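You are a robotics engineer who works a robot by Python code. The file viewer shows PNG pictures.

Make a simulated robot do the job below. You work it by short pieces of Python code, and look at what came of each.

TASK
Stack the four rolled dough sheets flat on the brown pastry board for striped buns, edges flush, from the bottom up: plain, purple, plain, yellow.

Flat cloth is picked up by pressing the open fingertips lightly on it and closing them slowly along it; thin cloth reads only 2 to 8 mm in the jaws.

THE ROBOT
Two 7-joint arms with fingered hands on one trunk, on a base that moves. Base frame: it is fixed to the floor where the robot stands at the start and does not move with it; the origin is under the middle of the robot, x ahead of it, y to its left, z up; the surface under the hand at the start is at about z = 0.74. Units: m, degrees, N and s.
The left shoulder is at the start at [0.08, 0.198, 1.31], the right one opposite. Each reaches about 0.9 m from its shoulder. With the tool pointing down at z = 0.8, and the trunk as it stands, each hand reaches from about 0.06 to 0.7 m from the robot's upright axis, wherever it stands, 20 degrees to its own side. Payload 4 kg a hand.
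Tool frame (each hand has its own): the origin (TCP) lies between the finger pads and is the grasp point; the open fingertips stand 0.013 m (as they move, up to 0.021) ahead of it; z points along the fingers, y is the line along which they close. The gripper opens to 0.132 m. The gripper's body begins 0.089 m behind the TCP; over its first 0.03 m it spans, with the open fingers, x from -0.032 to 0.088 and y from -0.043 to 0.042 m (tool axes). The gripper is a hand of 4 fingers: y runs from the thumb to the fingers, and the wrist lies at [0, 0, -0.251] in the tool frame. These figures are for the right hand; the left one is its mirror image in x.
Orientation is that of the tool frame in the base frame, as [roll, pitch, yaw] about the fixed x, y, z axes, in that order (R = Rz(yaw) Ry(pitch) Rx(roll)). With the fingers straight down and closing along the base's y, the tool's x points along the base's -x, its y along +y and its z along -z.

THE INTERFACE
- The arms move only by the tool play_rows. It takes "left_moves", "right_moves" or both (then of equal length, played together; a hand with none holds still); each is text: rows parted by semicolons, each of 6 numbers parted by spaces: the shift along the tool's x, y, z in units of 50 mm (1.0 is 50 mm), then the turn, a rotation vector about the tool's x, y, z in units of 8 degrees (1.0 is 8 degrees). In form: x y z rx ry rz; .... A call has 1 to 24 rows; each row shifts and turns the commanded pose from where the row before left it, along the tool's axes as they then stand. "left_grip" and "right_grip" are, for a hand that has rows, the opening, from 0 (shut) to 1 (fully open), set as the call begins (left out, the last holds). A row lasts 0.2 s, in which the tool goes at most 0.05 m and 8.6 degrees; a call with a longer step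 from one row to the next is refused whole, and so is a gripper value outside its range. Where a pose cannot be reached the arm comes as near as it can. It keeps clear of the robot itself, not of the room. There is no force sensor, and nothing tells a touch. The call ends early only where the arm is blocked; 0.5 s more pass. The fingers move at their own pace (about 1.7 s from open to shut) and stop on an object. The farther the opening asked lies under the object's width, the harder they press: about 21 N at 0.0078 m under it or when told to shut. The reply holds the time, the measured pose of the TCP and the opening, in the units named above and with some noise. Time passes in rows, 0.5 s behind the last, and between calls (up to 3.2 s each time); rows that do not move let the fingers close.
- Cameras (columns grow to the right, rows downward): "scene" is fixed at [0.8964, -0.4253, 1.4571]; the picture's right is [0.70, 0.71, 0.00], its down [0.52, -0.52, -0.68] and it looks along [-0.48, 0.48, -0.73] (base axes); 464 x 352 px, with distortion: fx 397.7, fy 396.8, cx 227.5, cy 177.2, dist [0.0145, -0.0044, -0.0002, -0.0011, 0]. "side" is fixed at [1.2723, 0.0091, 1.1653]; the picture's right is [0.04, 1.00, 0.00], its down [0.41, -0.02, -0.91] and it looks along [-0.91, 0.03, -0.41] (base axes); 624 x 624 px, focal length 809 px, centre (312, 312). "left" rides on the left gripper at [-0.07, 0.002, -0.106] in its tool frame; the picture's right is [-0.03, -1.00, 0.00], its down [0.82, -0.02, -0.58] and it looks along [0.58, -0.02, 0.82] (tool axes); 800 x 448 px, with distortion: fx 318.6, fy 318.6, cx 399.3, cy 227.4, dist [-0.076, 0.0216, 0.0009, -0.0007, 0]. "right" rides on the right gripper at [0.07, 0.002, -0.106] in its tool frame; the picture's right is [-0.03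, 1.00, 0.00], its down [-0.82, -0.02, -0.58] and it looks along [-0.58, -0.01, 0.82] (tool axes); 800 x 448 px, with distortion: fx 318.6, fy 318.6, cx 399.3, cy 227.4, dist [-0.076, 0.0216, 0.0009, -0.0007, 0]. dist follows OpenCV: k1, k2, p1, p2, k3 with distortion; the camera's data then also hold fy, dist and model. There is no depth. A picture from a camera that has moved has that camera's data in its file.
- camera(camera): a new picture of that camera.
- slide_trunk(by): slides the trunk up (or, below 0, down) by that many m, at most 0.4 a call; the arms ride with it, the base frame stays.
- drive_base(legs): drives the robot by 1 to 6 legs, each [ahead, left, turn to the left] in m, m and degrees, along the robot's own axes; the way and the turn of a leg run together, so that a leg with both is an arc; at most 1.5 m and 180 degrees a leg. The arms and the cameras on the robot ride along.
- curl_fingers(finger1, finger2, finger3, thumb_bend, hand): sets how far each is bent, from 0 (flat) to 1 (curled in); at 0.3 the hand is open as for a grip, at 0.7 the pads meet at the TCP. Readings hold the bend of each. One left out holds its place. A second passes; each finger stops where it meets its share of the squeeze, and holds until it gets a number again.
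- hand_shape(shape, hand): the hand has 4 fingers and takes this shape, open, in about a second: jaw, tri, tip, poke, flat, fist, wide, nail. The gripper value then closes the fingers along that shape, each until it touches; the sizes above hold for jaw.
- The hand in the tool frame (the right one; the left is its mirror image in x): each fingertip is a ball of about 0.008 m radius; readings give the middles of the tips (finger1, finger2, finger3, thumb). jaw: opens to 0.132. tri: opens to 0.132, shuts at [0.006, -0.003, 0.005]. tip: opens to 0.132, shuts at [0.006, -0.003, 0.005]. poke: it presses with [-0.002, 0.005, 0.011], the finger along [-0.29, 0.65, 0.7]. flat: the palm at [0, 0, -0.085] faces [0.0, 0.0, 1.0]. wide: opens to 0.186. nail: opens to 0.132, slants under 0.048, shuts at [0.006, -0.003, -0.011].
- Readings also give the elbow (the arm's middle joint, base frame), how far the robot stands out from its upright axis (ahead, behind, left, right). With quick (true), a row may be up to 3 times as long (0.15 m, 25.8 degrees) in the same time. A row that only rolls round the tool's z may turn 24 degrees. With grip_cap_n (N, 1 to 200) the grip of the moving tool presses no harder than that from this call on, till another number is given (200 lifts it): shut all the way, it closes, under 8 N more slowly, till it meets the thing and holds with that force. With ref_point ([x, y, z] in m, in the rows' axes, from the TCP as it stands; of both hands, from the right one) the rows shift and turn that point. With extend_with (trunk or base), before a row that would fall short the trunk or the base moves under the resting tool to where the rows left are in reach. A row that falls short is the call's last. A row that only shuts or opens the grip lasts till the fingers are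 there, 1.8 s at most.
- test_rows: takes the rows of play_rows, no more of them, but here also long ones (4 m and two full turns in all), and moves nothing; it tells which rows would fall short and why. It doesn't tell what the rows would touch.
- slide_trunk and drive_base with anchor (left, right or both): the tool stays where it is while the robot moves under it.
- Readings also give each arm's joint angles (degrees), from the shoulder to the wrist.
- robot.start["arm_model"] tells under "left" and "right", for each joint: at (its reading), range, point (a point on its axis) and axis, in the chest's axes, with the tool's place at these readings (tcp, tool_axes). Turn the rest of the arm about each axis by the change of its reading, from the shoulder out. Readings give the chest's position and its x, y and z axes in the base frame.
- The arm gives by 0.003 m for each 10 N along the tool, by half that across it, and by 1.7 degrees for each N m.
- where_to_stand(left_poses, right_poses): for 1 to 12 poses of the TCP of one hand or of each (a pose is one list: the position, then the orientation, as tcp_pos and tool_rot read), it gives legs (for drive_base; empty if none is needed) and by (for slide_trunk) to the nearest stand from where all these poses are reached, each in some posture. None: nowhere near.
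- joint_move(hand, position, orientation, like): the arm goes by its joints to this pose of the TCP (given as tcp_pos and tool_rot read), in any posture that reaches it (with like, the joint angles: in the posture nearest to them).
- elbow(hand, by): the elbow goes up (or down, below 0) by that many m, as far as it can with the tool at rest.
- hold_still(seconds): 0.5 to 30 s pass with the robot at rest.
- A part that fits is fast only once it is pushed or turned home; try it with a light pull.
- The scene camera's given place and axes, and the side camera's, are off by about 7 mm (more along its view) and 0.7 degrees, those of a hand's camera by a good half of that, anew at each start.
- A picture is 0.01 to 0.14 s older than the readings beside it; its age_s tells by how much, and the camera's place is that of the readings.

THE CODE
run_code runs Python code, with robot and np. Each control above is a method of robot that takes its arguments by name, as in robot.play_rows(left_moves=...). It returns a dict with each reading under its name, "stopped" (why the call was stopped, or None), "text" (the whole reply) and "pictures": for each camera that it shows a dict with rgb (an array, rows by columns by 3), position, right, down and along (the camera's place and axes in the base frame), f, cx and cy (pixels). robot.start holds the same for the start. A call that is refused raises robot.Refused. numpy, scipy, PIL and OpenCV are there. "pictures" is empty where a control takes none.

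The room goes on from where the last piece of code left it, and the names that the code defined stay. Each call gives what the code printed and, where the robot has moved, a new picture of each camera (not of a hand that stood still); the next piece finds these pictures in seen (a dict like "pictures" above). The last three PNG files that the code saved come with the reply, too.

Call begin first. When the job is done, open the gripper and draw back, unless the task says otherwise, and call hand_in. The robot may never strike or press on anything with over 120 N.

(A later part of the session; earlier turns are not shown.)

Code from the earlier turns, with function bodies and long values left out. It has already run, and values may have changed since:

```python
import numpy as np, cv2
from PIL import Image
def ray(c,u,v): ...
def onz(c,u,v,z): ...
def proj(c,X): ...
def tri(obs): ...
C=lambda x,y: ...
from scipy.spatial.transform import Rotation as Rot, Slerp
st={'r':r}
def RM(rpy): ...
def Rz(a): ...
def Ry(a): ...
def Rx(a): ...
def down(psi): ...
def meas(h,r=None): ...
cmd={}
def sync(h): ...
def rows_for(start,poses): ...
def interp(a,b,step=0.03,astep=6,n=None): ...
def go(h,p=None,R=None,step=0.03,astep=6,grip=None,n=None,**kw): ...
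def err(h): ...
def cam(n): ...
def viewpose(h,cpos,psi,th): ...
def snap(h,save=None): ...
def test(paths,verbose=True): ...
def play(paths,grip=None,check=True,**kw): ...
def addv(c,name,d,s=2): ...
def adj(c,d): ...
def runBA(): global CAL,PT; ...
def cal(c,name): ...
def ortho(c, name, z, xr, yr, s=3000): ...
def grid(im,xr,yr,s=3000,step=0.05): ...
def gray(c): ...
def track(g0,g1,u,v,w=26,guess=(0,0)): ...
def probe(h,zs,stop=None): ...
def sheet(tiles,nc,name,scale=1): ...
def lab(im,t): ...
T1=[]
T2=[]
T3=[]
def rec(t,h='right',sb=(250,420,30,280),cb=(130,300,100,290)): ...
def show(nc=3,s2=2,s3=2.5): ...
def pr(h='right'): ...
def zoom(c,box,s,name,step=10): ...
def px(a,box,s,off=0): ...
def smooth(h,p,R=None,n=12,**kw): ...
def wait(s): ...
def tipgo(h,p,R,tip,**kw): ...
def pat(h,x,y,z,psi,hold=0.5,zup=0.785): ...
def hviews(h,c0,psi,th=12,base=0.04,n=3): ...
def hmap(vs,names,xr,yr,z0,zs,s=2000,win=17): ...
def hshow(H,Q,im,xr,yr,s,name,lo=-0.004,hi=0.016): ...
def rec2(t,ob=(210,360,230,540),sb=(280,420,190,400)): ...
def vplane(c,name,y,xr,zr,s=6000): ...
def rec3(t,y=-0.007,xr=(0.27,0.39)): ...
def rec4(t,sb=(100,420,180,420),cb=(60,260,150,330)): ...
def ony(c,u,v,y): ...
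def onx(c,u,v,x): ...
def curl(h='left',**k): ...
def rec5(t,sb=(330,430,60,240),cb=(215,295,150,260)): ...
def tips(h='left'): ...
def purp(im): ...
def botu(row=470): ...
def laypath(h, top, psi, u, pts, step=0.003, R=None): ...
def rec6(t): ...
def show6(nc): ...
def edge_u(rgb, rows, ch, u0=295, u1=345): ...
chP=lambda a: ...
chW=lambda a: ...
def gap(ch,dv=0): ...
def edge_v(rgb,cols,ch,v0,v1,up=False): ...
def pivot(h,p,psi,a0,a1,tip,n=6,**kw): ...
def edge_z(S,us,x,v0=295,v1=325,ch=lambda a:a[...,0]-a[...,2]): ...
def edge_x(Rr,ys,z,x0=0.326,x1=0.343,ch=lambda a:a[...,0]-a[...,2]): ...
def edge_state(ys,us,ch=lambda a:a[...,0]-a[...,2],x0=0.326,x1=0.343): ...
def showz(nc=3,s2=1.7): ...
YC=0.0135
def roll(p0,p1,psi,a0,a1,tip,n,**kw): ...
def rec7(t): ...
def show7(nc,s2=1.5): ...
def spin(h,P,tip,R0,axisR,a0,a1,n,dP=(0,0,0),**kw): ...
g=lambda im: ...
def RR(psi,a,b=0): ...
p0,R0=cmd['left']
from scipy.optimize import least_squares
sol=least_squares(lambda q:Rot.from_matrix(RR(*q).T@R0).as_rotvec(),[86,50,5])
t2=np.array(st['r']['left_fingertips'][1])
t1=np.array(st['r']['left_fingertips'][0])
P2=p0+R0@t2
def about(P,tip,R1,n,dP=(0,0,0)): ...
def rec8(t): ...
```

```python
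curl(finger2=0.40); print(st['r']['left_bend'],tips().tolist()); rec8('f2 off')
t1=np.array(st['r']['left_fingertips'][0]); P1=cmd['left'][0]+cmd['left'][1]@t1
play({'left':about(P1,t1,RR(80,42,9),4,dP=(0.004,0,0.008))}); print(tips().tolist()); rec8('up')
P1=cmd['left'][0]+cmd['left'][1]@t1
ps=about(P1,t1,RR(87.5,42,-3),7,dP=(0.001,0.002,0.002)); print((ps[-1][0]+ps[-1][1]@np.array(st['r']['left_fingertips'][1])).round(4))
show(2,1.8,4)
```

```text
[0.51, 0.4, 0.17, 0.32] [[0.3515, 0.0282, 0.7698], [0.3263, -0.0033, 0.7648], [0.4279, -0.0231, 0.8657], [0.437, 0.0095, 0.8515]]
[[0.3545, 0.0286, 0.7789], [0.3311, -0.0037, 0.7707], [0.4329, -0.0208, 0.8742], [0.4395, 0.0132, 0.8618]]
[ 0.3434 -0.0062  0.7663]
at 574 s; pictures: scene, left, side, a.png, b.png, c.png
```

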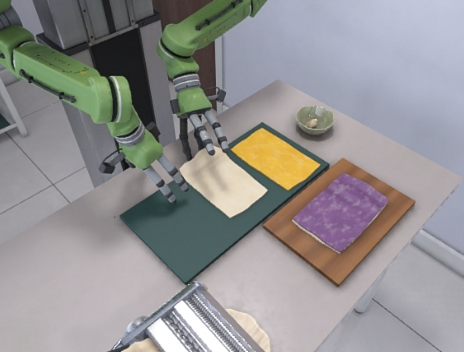

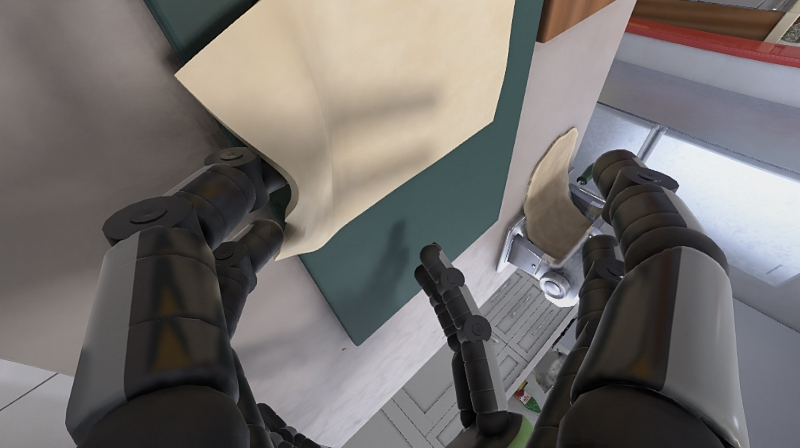

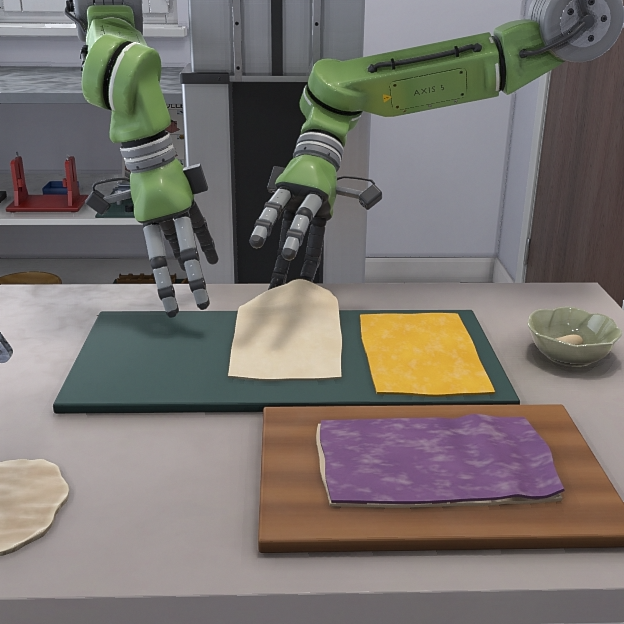

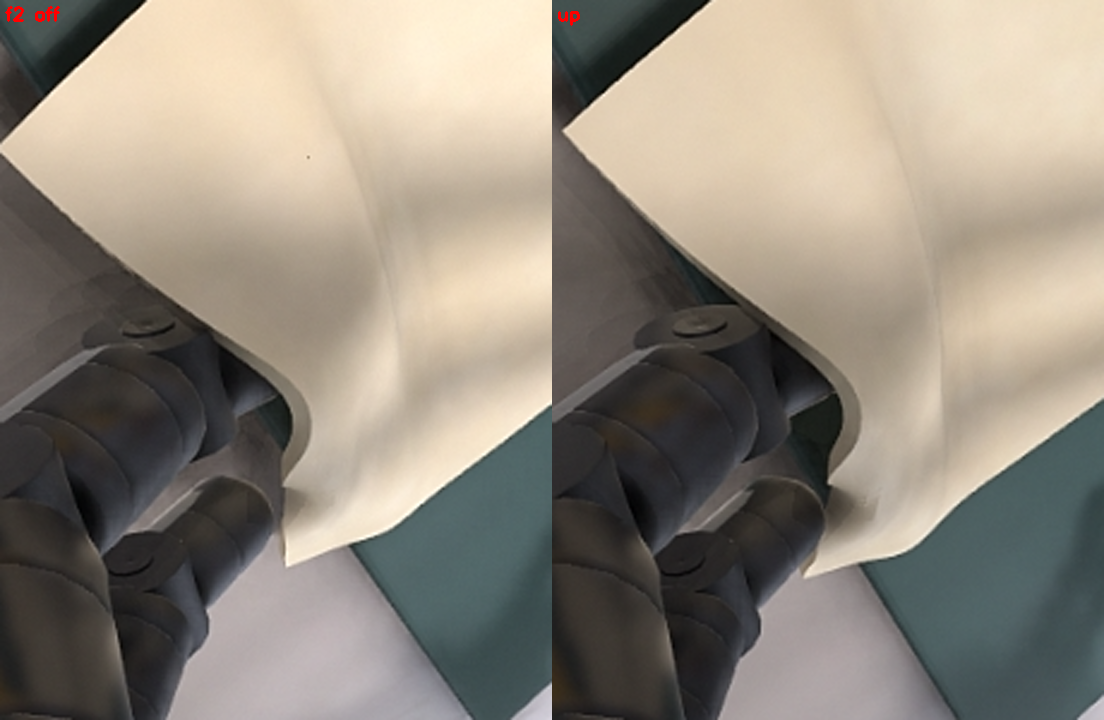

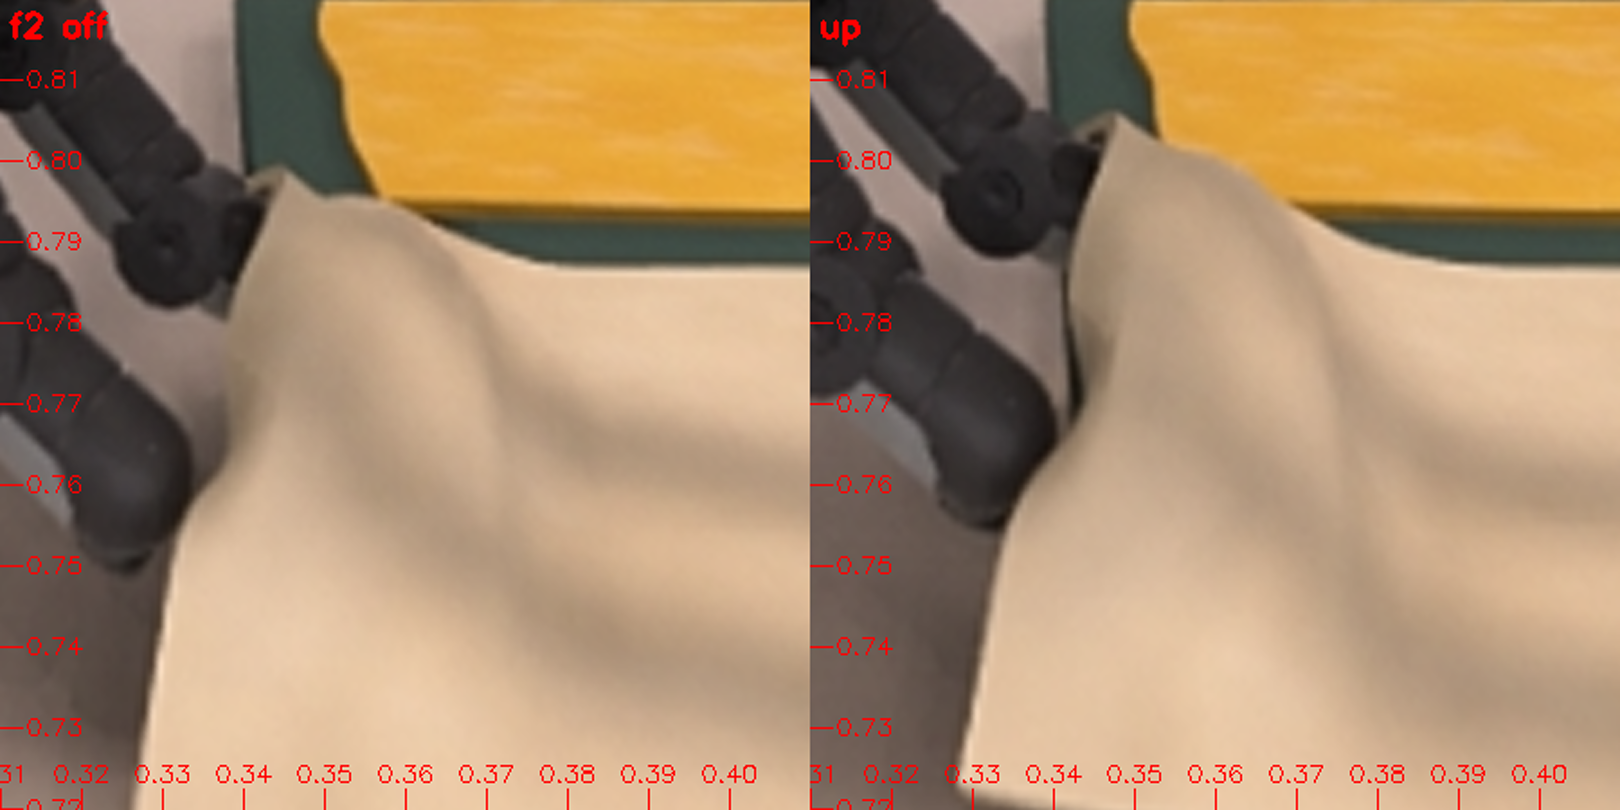

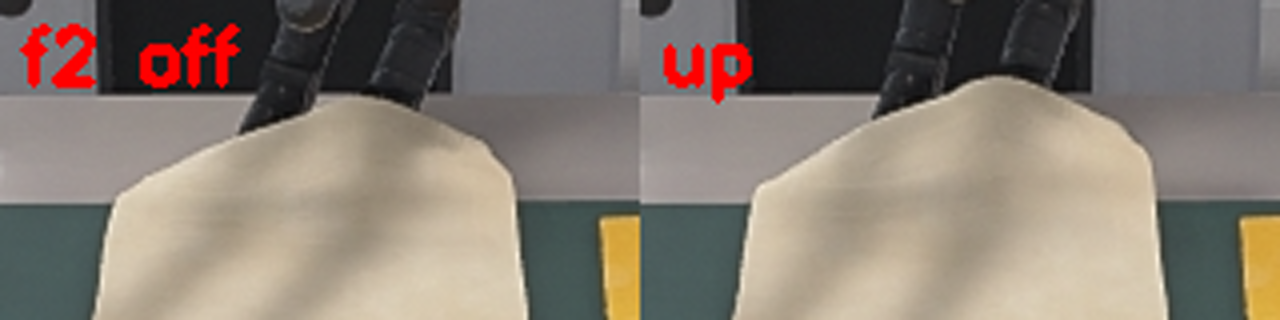

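```python
curl(finger2=0.375); ft=np.array(st['r']['left_fingertips']); t1,t2=ft[0],ft[1]
P1=cmd['left'][0]+cmd['left'][1]@t1; print(P1)
for q,d in [((74,42,-8),(0.003,0,0.004)),((87.5,42,-9),(0.004,0.001,0.005))]:
    ps=about(P1,t1,RR(*q),7,dP=d); print(q,(ps[-1][0]+ps[-1][1]@t2).round(4),test({'left':ps})[0])
play({'left':about(P1,t1,RR(74,42,-8),6,dP=(0.003,0,0.004))}); print(tips().tolist()); rec8('dip')
show(1,1.8,4)
```

```text
[0.35615176 0.02746788 0.77820156]
(74, 42, -8) [ 0.3368 -0.0035  0.7636] True
(87.5, 42, -9) [ 0.346  -0.0068  0.7641] True
[[0.3583, 0.029, 0.7824], [0.3355, -0.0018, 0.7641], [0.4377, -0.033, 0.8692], [0.4416, 0.0033, 0.8645]]
at 577 s; pictures: scene, left, side, a.png, b.png, c.png
```

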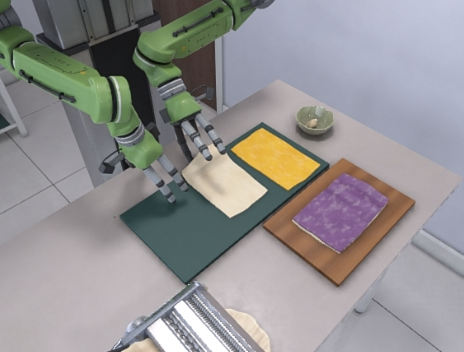

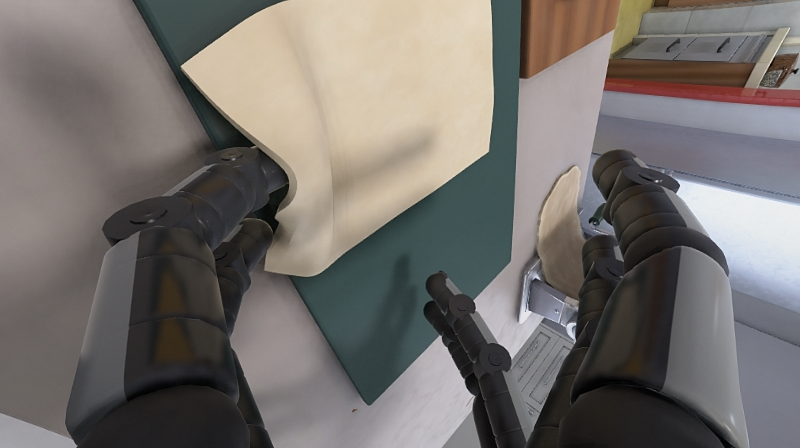

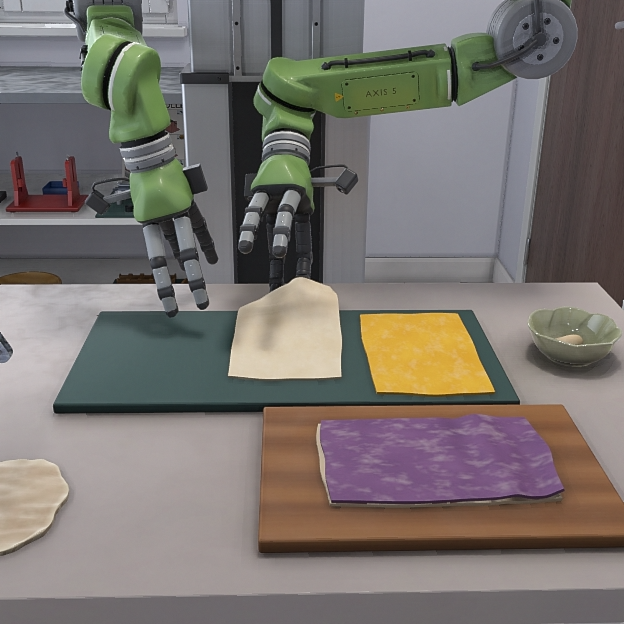

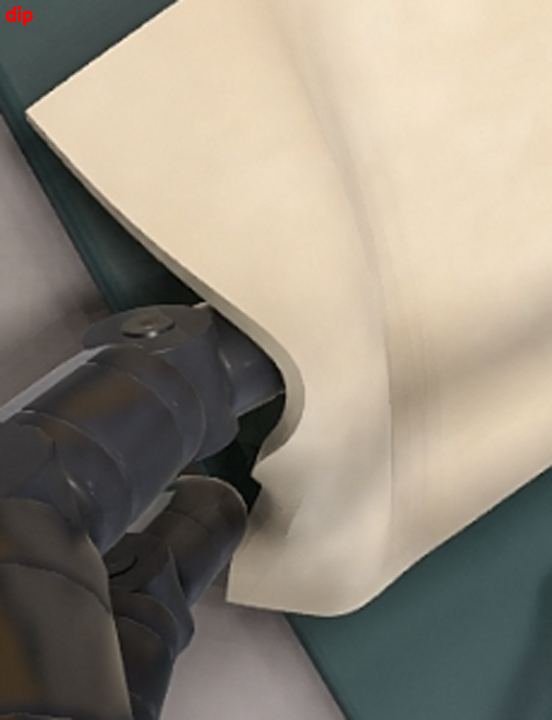

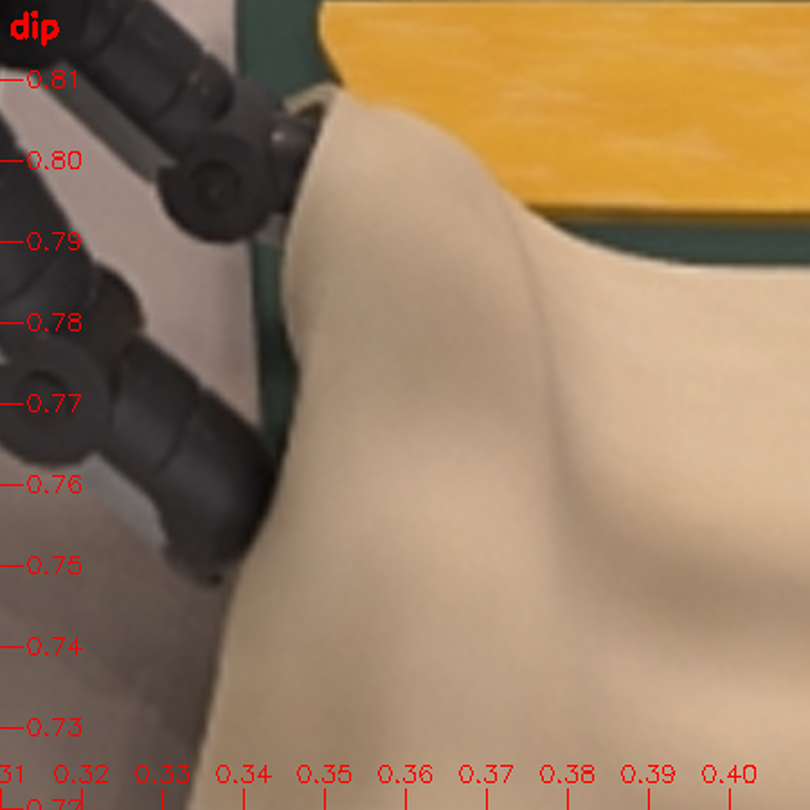

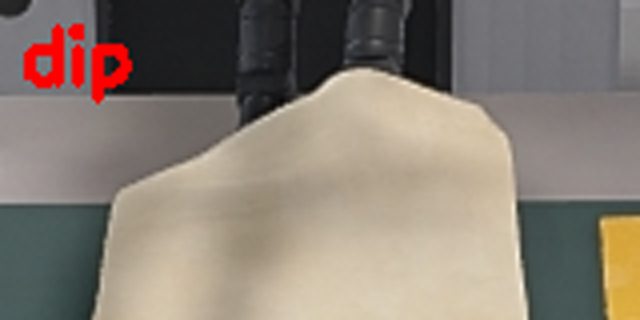

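```python
L=cam('left'); Rr=cam('right')
def epi(L,nL,Rr,nR,pts,zs,box,s,name,flip=True):
    im=zoom(Rr,box,s,None); cols=[(255,0,0),(0,160,0),(0,0,255),(255,0,255),(0,200,200),(255,128,0)]; lab_=[]
    for k,(u,v) in enumerate(pts):
        for z in zs:
            X=onz(cal(L,nL),u,v,z); q=proj(cal(Rr,nR),X)[0]; c=(int((q[0]-box[0]+.5)*s),int((q[1]-box[1]+.5)*s)); cv2.circle(im,c,3,cols[k],-1); lab_.append((c,'%d'%round(z*1000),cols[k]))
    if flip: im=np.ascontiguousarray(im[::-1,::-1])
    for c,t,col in lab_:
        c=(im.shape[1]-c[0],im.shape[0]-c[1]) if flip else c; cv2.putText(im,t,(c[0]+4,c[1]),0,0.4,col,1)
    Image.fromarray(im).save(name)
pts=[(279,221),(273,233),(270,246),(265,270)]
epi(L,'left',Rr,'right',pts,np.arange(0.76,0.791,0.005),(340,215,440,325),9,'b.png')
Image.fromarray(g(zoom(L,(220,170,330,290),8,None))).save('a.png')
for u,v in pts: print([onz(cal(L,'left'),u,v,z).round(4).tolist() for z in (0.765,0.775)])
```

```text
[[0.3455, -0.0048, 0.765], [0.3435, 0.001, 0.775]]
[[0.3406, -0.0086, 0.765], [0.3389, -0.0025, 0.775]]
[[0.3365, -0.0137, 0.765], [0.3352, -0.0072, 0.775]]
[[0.329, -0.0235, 0.765], [0.3282, -0.0163, 0.775]]
at 577 s; pictures: b.png, a.png
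```

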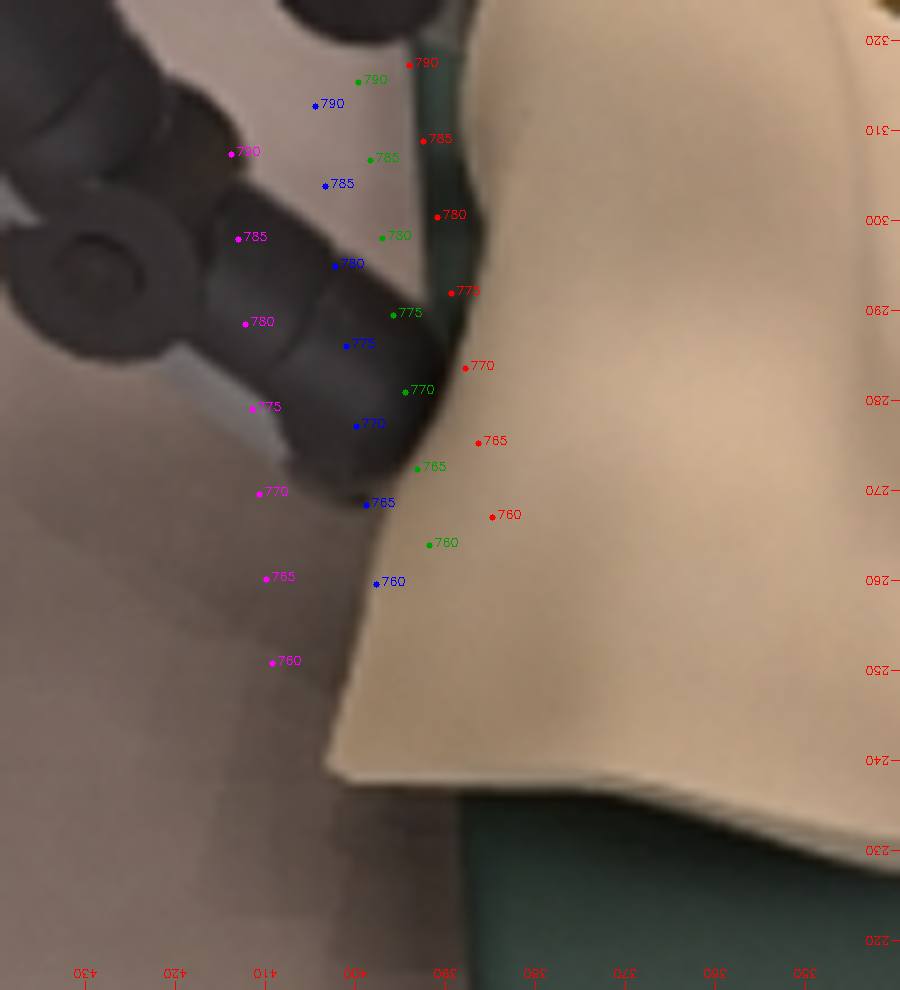

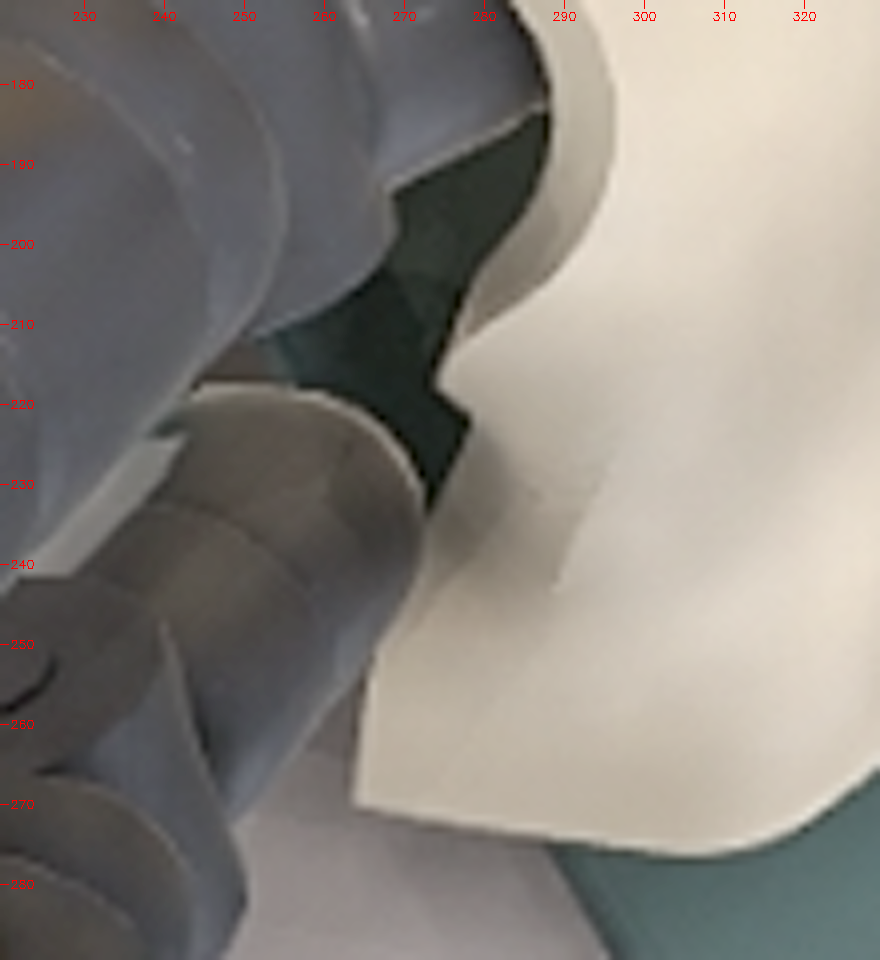

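```python
P1=cmd['left'][0]+cmd['left'][1]@t1
curl(finger2=0.35,finger3=0.40,thumb_bend=0.45)
play({'left':about(P1,t1,RR(87.5,31,0),7,dP=(0,0.001,0))}); print(tips().tolist(),st['r']['left_bend']); rec8('level')
P1=cmd['left'][0]+cmd['left'][1]@t1
for b1,b2 in [(0.555,0.395),(0.60,0.44),(0.645,0.485),(0.685,0.525)]:
    curl(finger1=b1,finger2=b2); t1=np.array(st['r']['left_fingertips'][0]); P1=P1+[0.0005,0,0.001]
    tipgo('left',P1,cmd['left'][1],t1,step=0.003); print(st['r']['left_bend'],tips().tolist())
rec8('closed'); show(2,1.8,4)
```

```text
[[0.3584, 0.0289, 0.7812], [0.335, -0.007, 0.7689], [0.459, -0.0119, 0.8481], [0.4434, 0.025, 0.832]] [0.51, 0.35, 0.22, 0.37]
[0.54, 0.39, 0.22, 0.4] [[0.3591, 0.0287, 0.7833], [0.3354, -0.007, 0.7695], [0.4539, -0.0112, 0.8474], [0.4316, 0.025, 0.8284]]
[0.6, 0.41, 0.22, 0.43] [[0.3586, 0.0289, 0.7845], [0.3313, -0.0057, 0.7701], [0.4465, -0.0104, 0.8444], [0.4222, 0.0266, 0.8236]]
[0.63, 0.47, 0.22, 0.45] [[0.3594, 0.0284, 0.7854], [0.3344, -0.0064, 0.7718], [0.4417, -0.0108, 0.842], [0.4179, 0.0257, 0.8211]]
[0.68, 0.52, 0.22, 0.46] [[0.3593, 0.0292, 0.7863], [0.335, -0.0064, 0.7739], [0.4357, -0.0104, 0.8384], [0.4119, 0.0261, 0.8175]]
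at 589 s; pictures: scene, left, side, a.png, b.png, c.png
```

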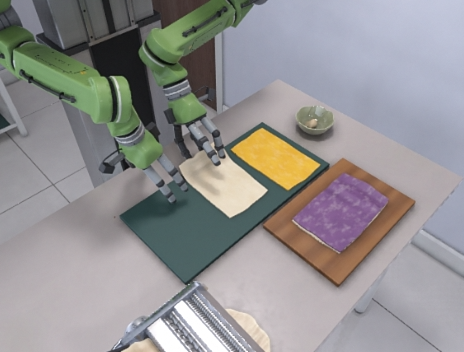

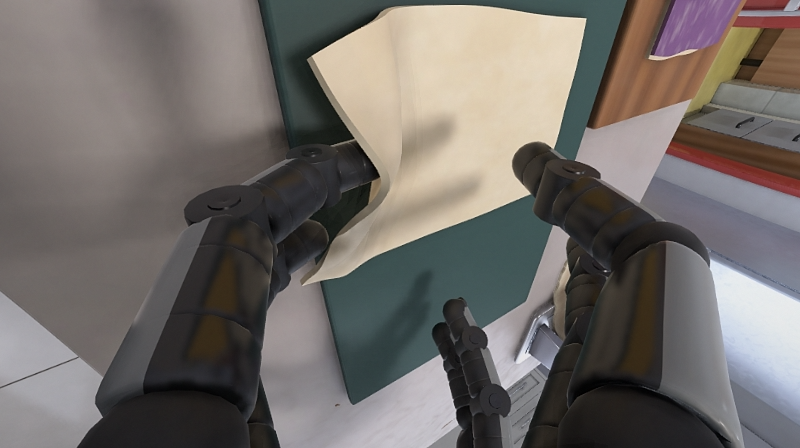

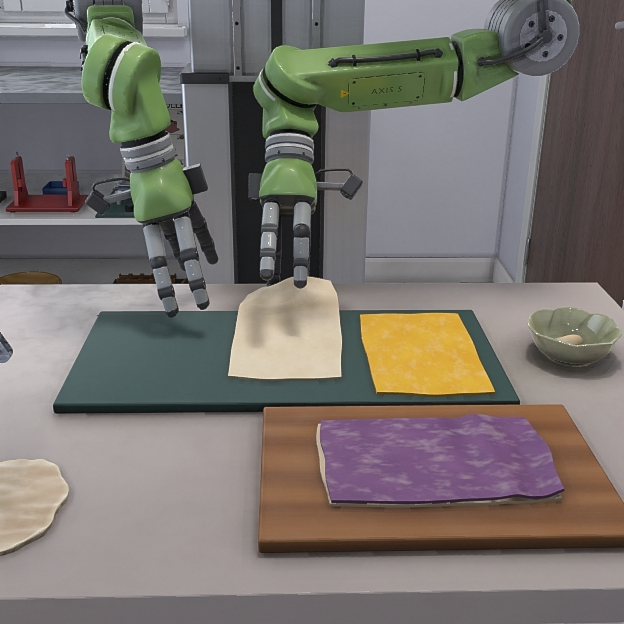

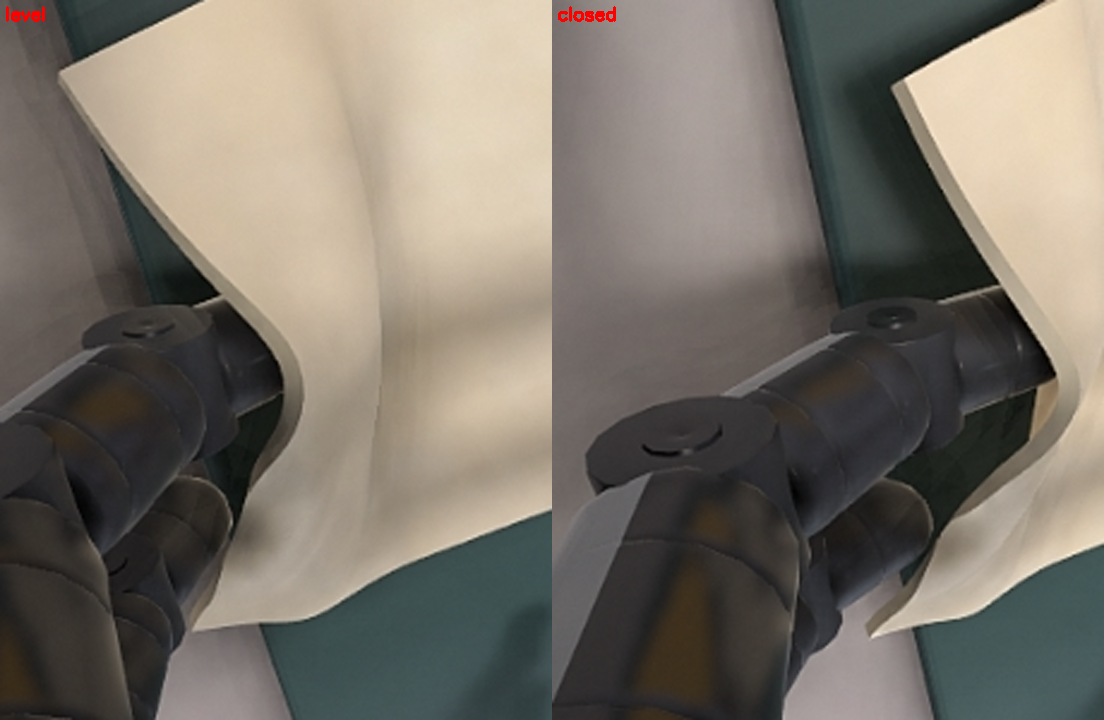

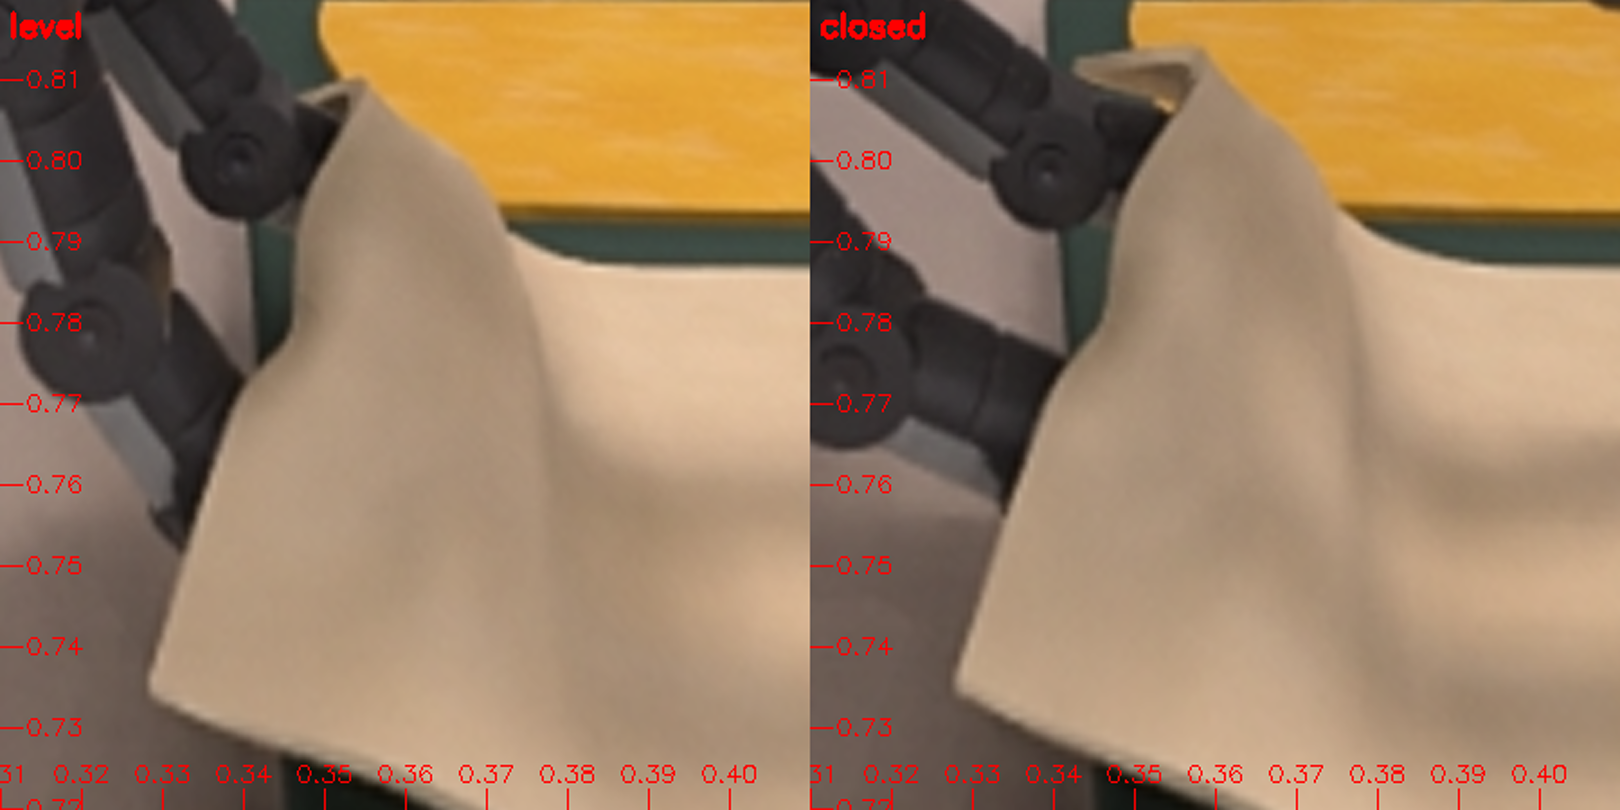

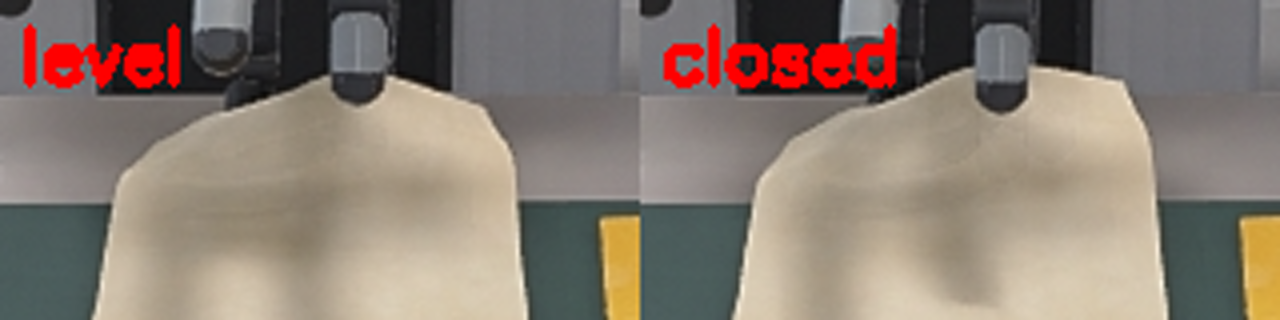

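```python
curl(finger3=0.18); curl(finger3=0.5,thumb_bend=0.56); print(st['r']['left_bend'],tips().tolist())
L=cam('left'); Rr=cam('right')
pts=[(337,233),(329,242),(323,255),(314,270)]
epi(L,'left',Rr,'right',pts,np.arange(0.765,0.796,0.005),(340,225,440,335),9,'b.png')
Image.fromarray(g(zoom(L,(270,150,410,300),6,None))).save('a.png')
for u,v in pts: print([onz(cal(L,'left'),u,v,z).round(4).tolist() for z in (0.775,0.785)])
```

```text
[0.68, 0.52, 0.28, 0.56] [[0.3595, 0.0291, 0.7863], [0.3352, -0.0065, 0.7739], [0.4318, -0.0106, 0.8306], [0.3959, 0.0264, 0.8078]]
[[0.3481, -0.0108, 0.775], [0.3451, -0.0028, 0.785]]
[[0.3436, -0.0141, 0.775], [0.341, -0.0059, 0.785]]
[[0.3396, -0.0203, 0.775], [0.3374, -0.0115, 0.785]]
[[0.3339, -0.0271, 0.775], [0.3322, -0.0178, 0.785]]
at 591 s; pictures: scene, left, side, b.png, a.png
```

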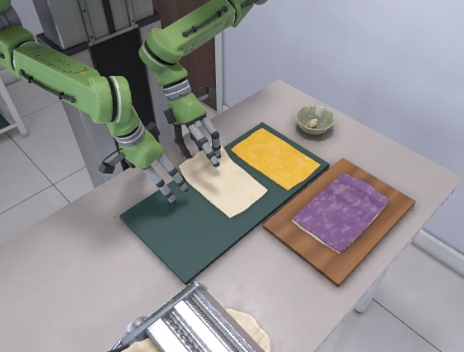

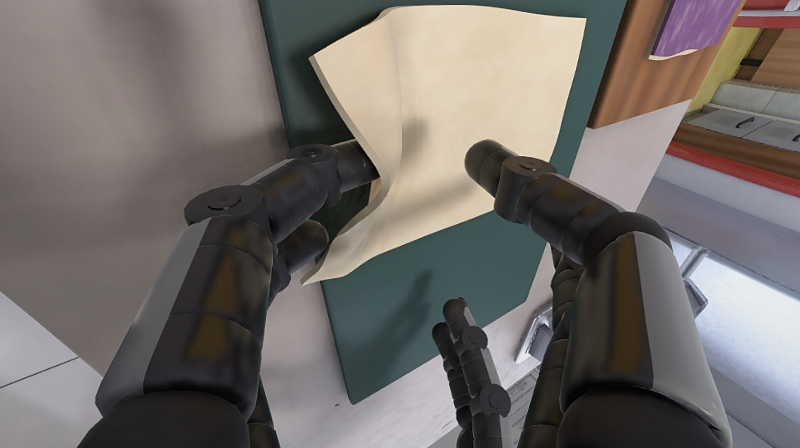

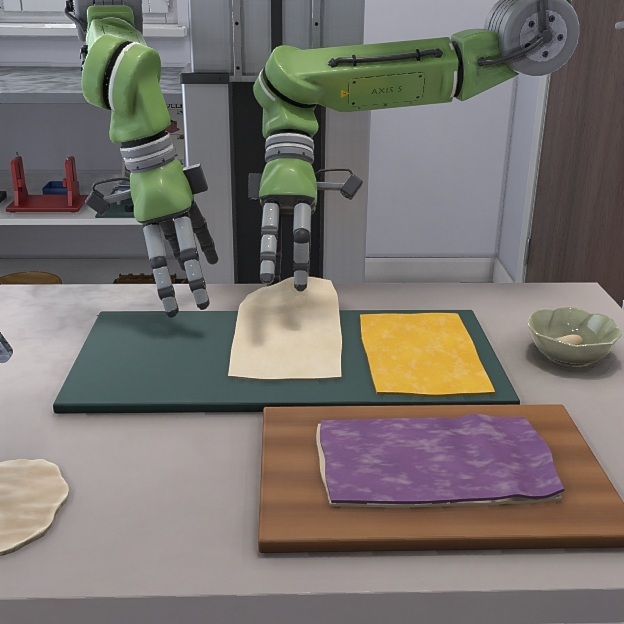

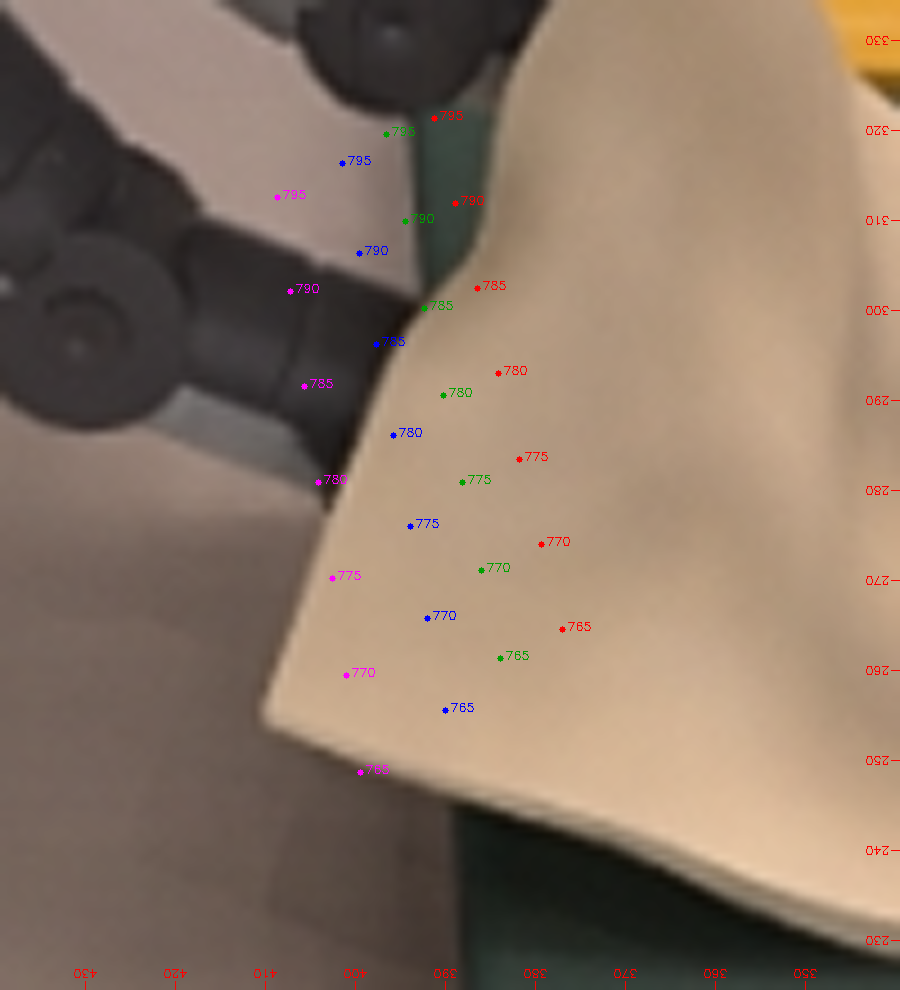

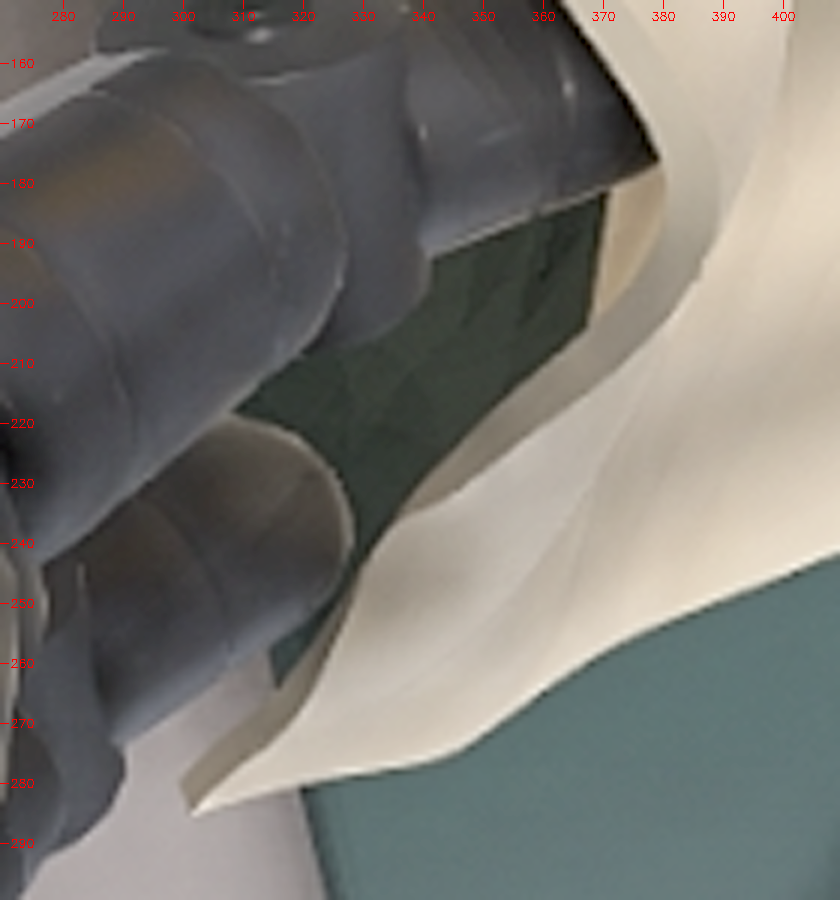

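```python
curl(thumb_bend=0.64); print(st['r']['left_bend'],st['r']['left_fingertips'])
curl(thumb_bend=0.70); print(st['r']['left_bend'],st['r']['left_fingertips']); rec8('0.70')
wait(0.5); print(st['r']['left_bend'],st['r']['left_fingertips'])
T1.clear();T2.clear();T3.clear()
def rec9(t,zr=(0.73,0.86)):
    T1.append(lab(cv2.resize(cam('left')['rgb'][20:320,270:500],None,fx=2.4,fy=2.4,interpolation=cv2.INTER_CUBIC),t)); T2.append(lab(vplane(cam('right'),'right',YC,(0.32,0.44),zr,4000),t)); T3.append(lab(cam('side')['rgb'][220:340,210:370],t))
rec9('pinch'); show(1,1.6,4)
```

```text
[0.68, 0.52, 0.31, 0.64] [[-0.0186, 0.0116, 0.0056], [0.0181, 0.0374, 0.0047], [0.0183, -0.0712, 0.0075], [-0.0175, -0.019, 0.006]]
[0.68, 0.52, 0.31, 0.7] [[-0.0186, 0.0116, 0.0056], [0.0181, 0.0374, 0.0047], [0.0183, -0.0712, 0.0075], [-0.0178, -0.0078, 0.0057]]
[0.68, 0.52, 0.31, 0.7] [[-0.0186, 0.0116, 0.0056], [0.0181, 0.0374, 0.0047], [0.0183, -0.0712, 0.0075], [-0.0178, -0.0078, 0.0057]]
at 593 s; pictures: scene, left, side, a.png, b.png, c.png
```

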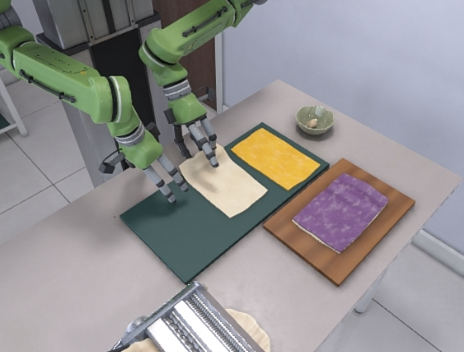

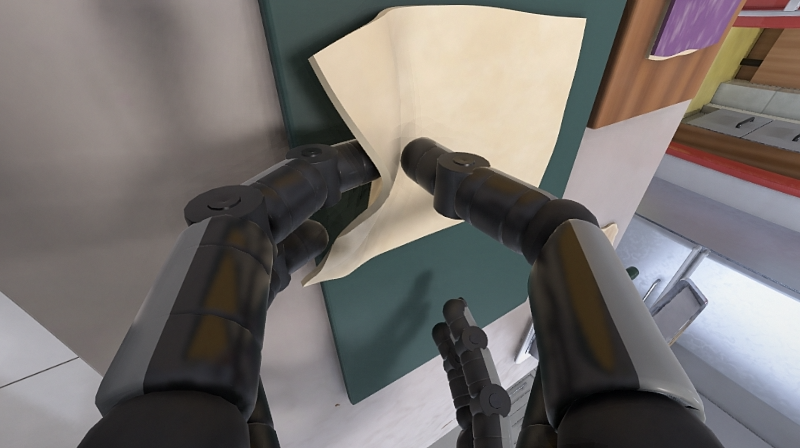

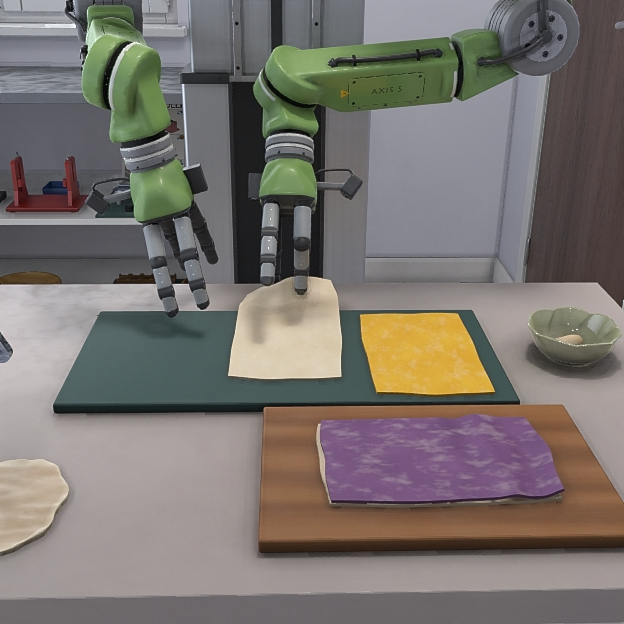

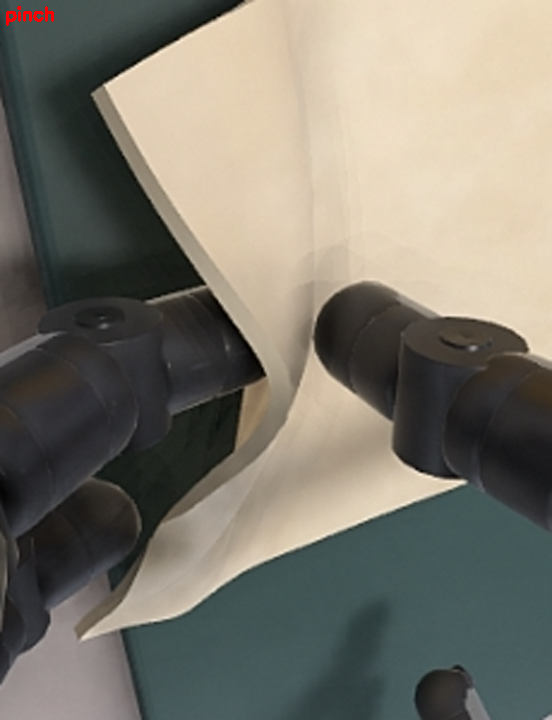

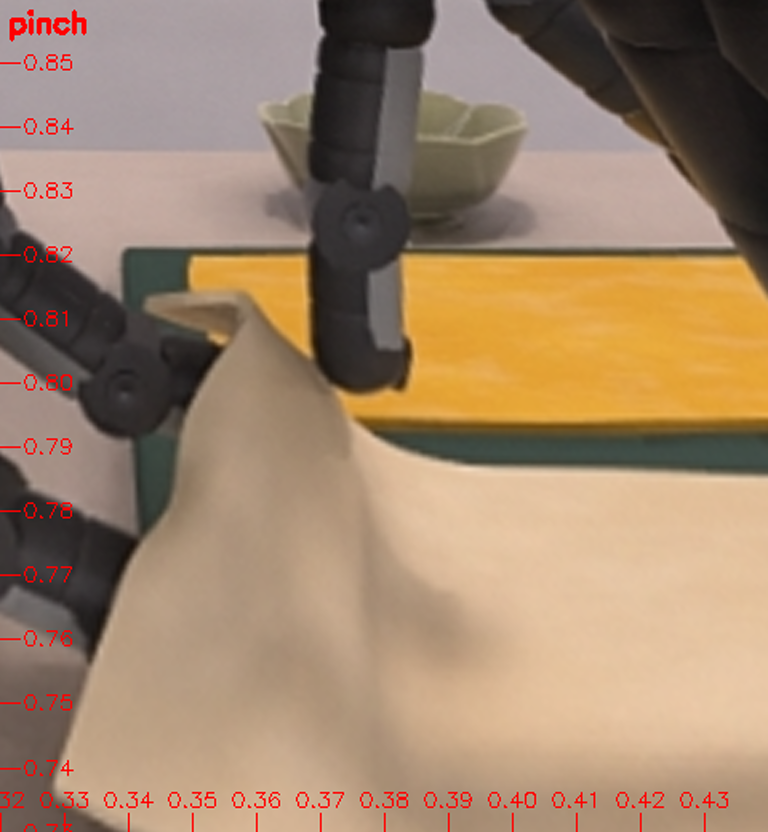

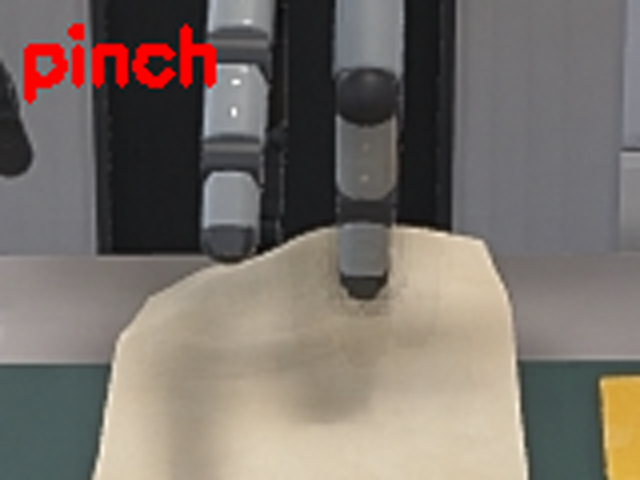

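```python
curl(finger1=0.72,thumb_bend=0.72); print(st['r']['left_bend'],st['r']['left_fingertips'])
tp=np.array([-0.018,0.001,0.0055]); Pp=cmd['left'][0]+cmd['left'][1]@tp; print(Pp)
play({'left':about(Pp,tp,RR(87.5,24,0),5,dP=(0.010,0,0.017))}); rec9('up17'); print(st['r']['left_bend'],st['r']['left_fingertips'])
Pp=cmd['left'][0]+cmd['left'][1]@tp
play({'left':about(Pp,tp,RR(87.5,18,0),5,dP=(0.016,0,0.018))}); rec9('up35'); print(tips().tolist())
show(2,1.6,4)
```

```text
[0.69, 0.52, 0.31, 0.7] [[-0.0187, 0.0109, 0.0049], [0.0181, 0.0374, 0.0047], [0.0183, -0.0712, 0.0075], [-0.0179, -0.0079, 0.005]]
[0.37015146 0.02747437 0.79174668]
[0.68, 0.52, 0.31, 0.7] [[-0.0187, 0.0109, 0.0049], [0.0181, 0.0374, 0.0047], [0.0183, -0.0712, 0.0075], [-0.0179, -0.0079, 0.005]]
[[0.3857, 0.0294, 0.8246], [0.3586, -0.0061, 0.8168], [0.4626, -0.0115, 0.8479], [0.4036, 0.0277, 0.8304]]
at 599 s; pictures: scene, left, side, a.png, b.png, c.png
```

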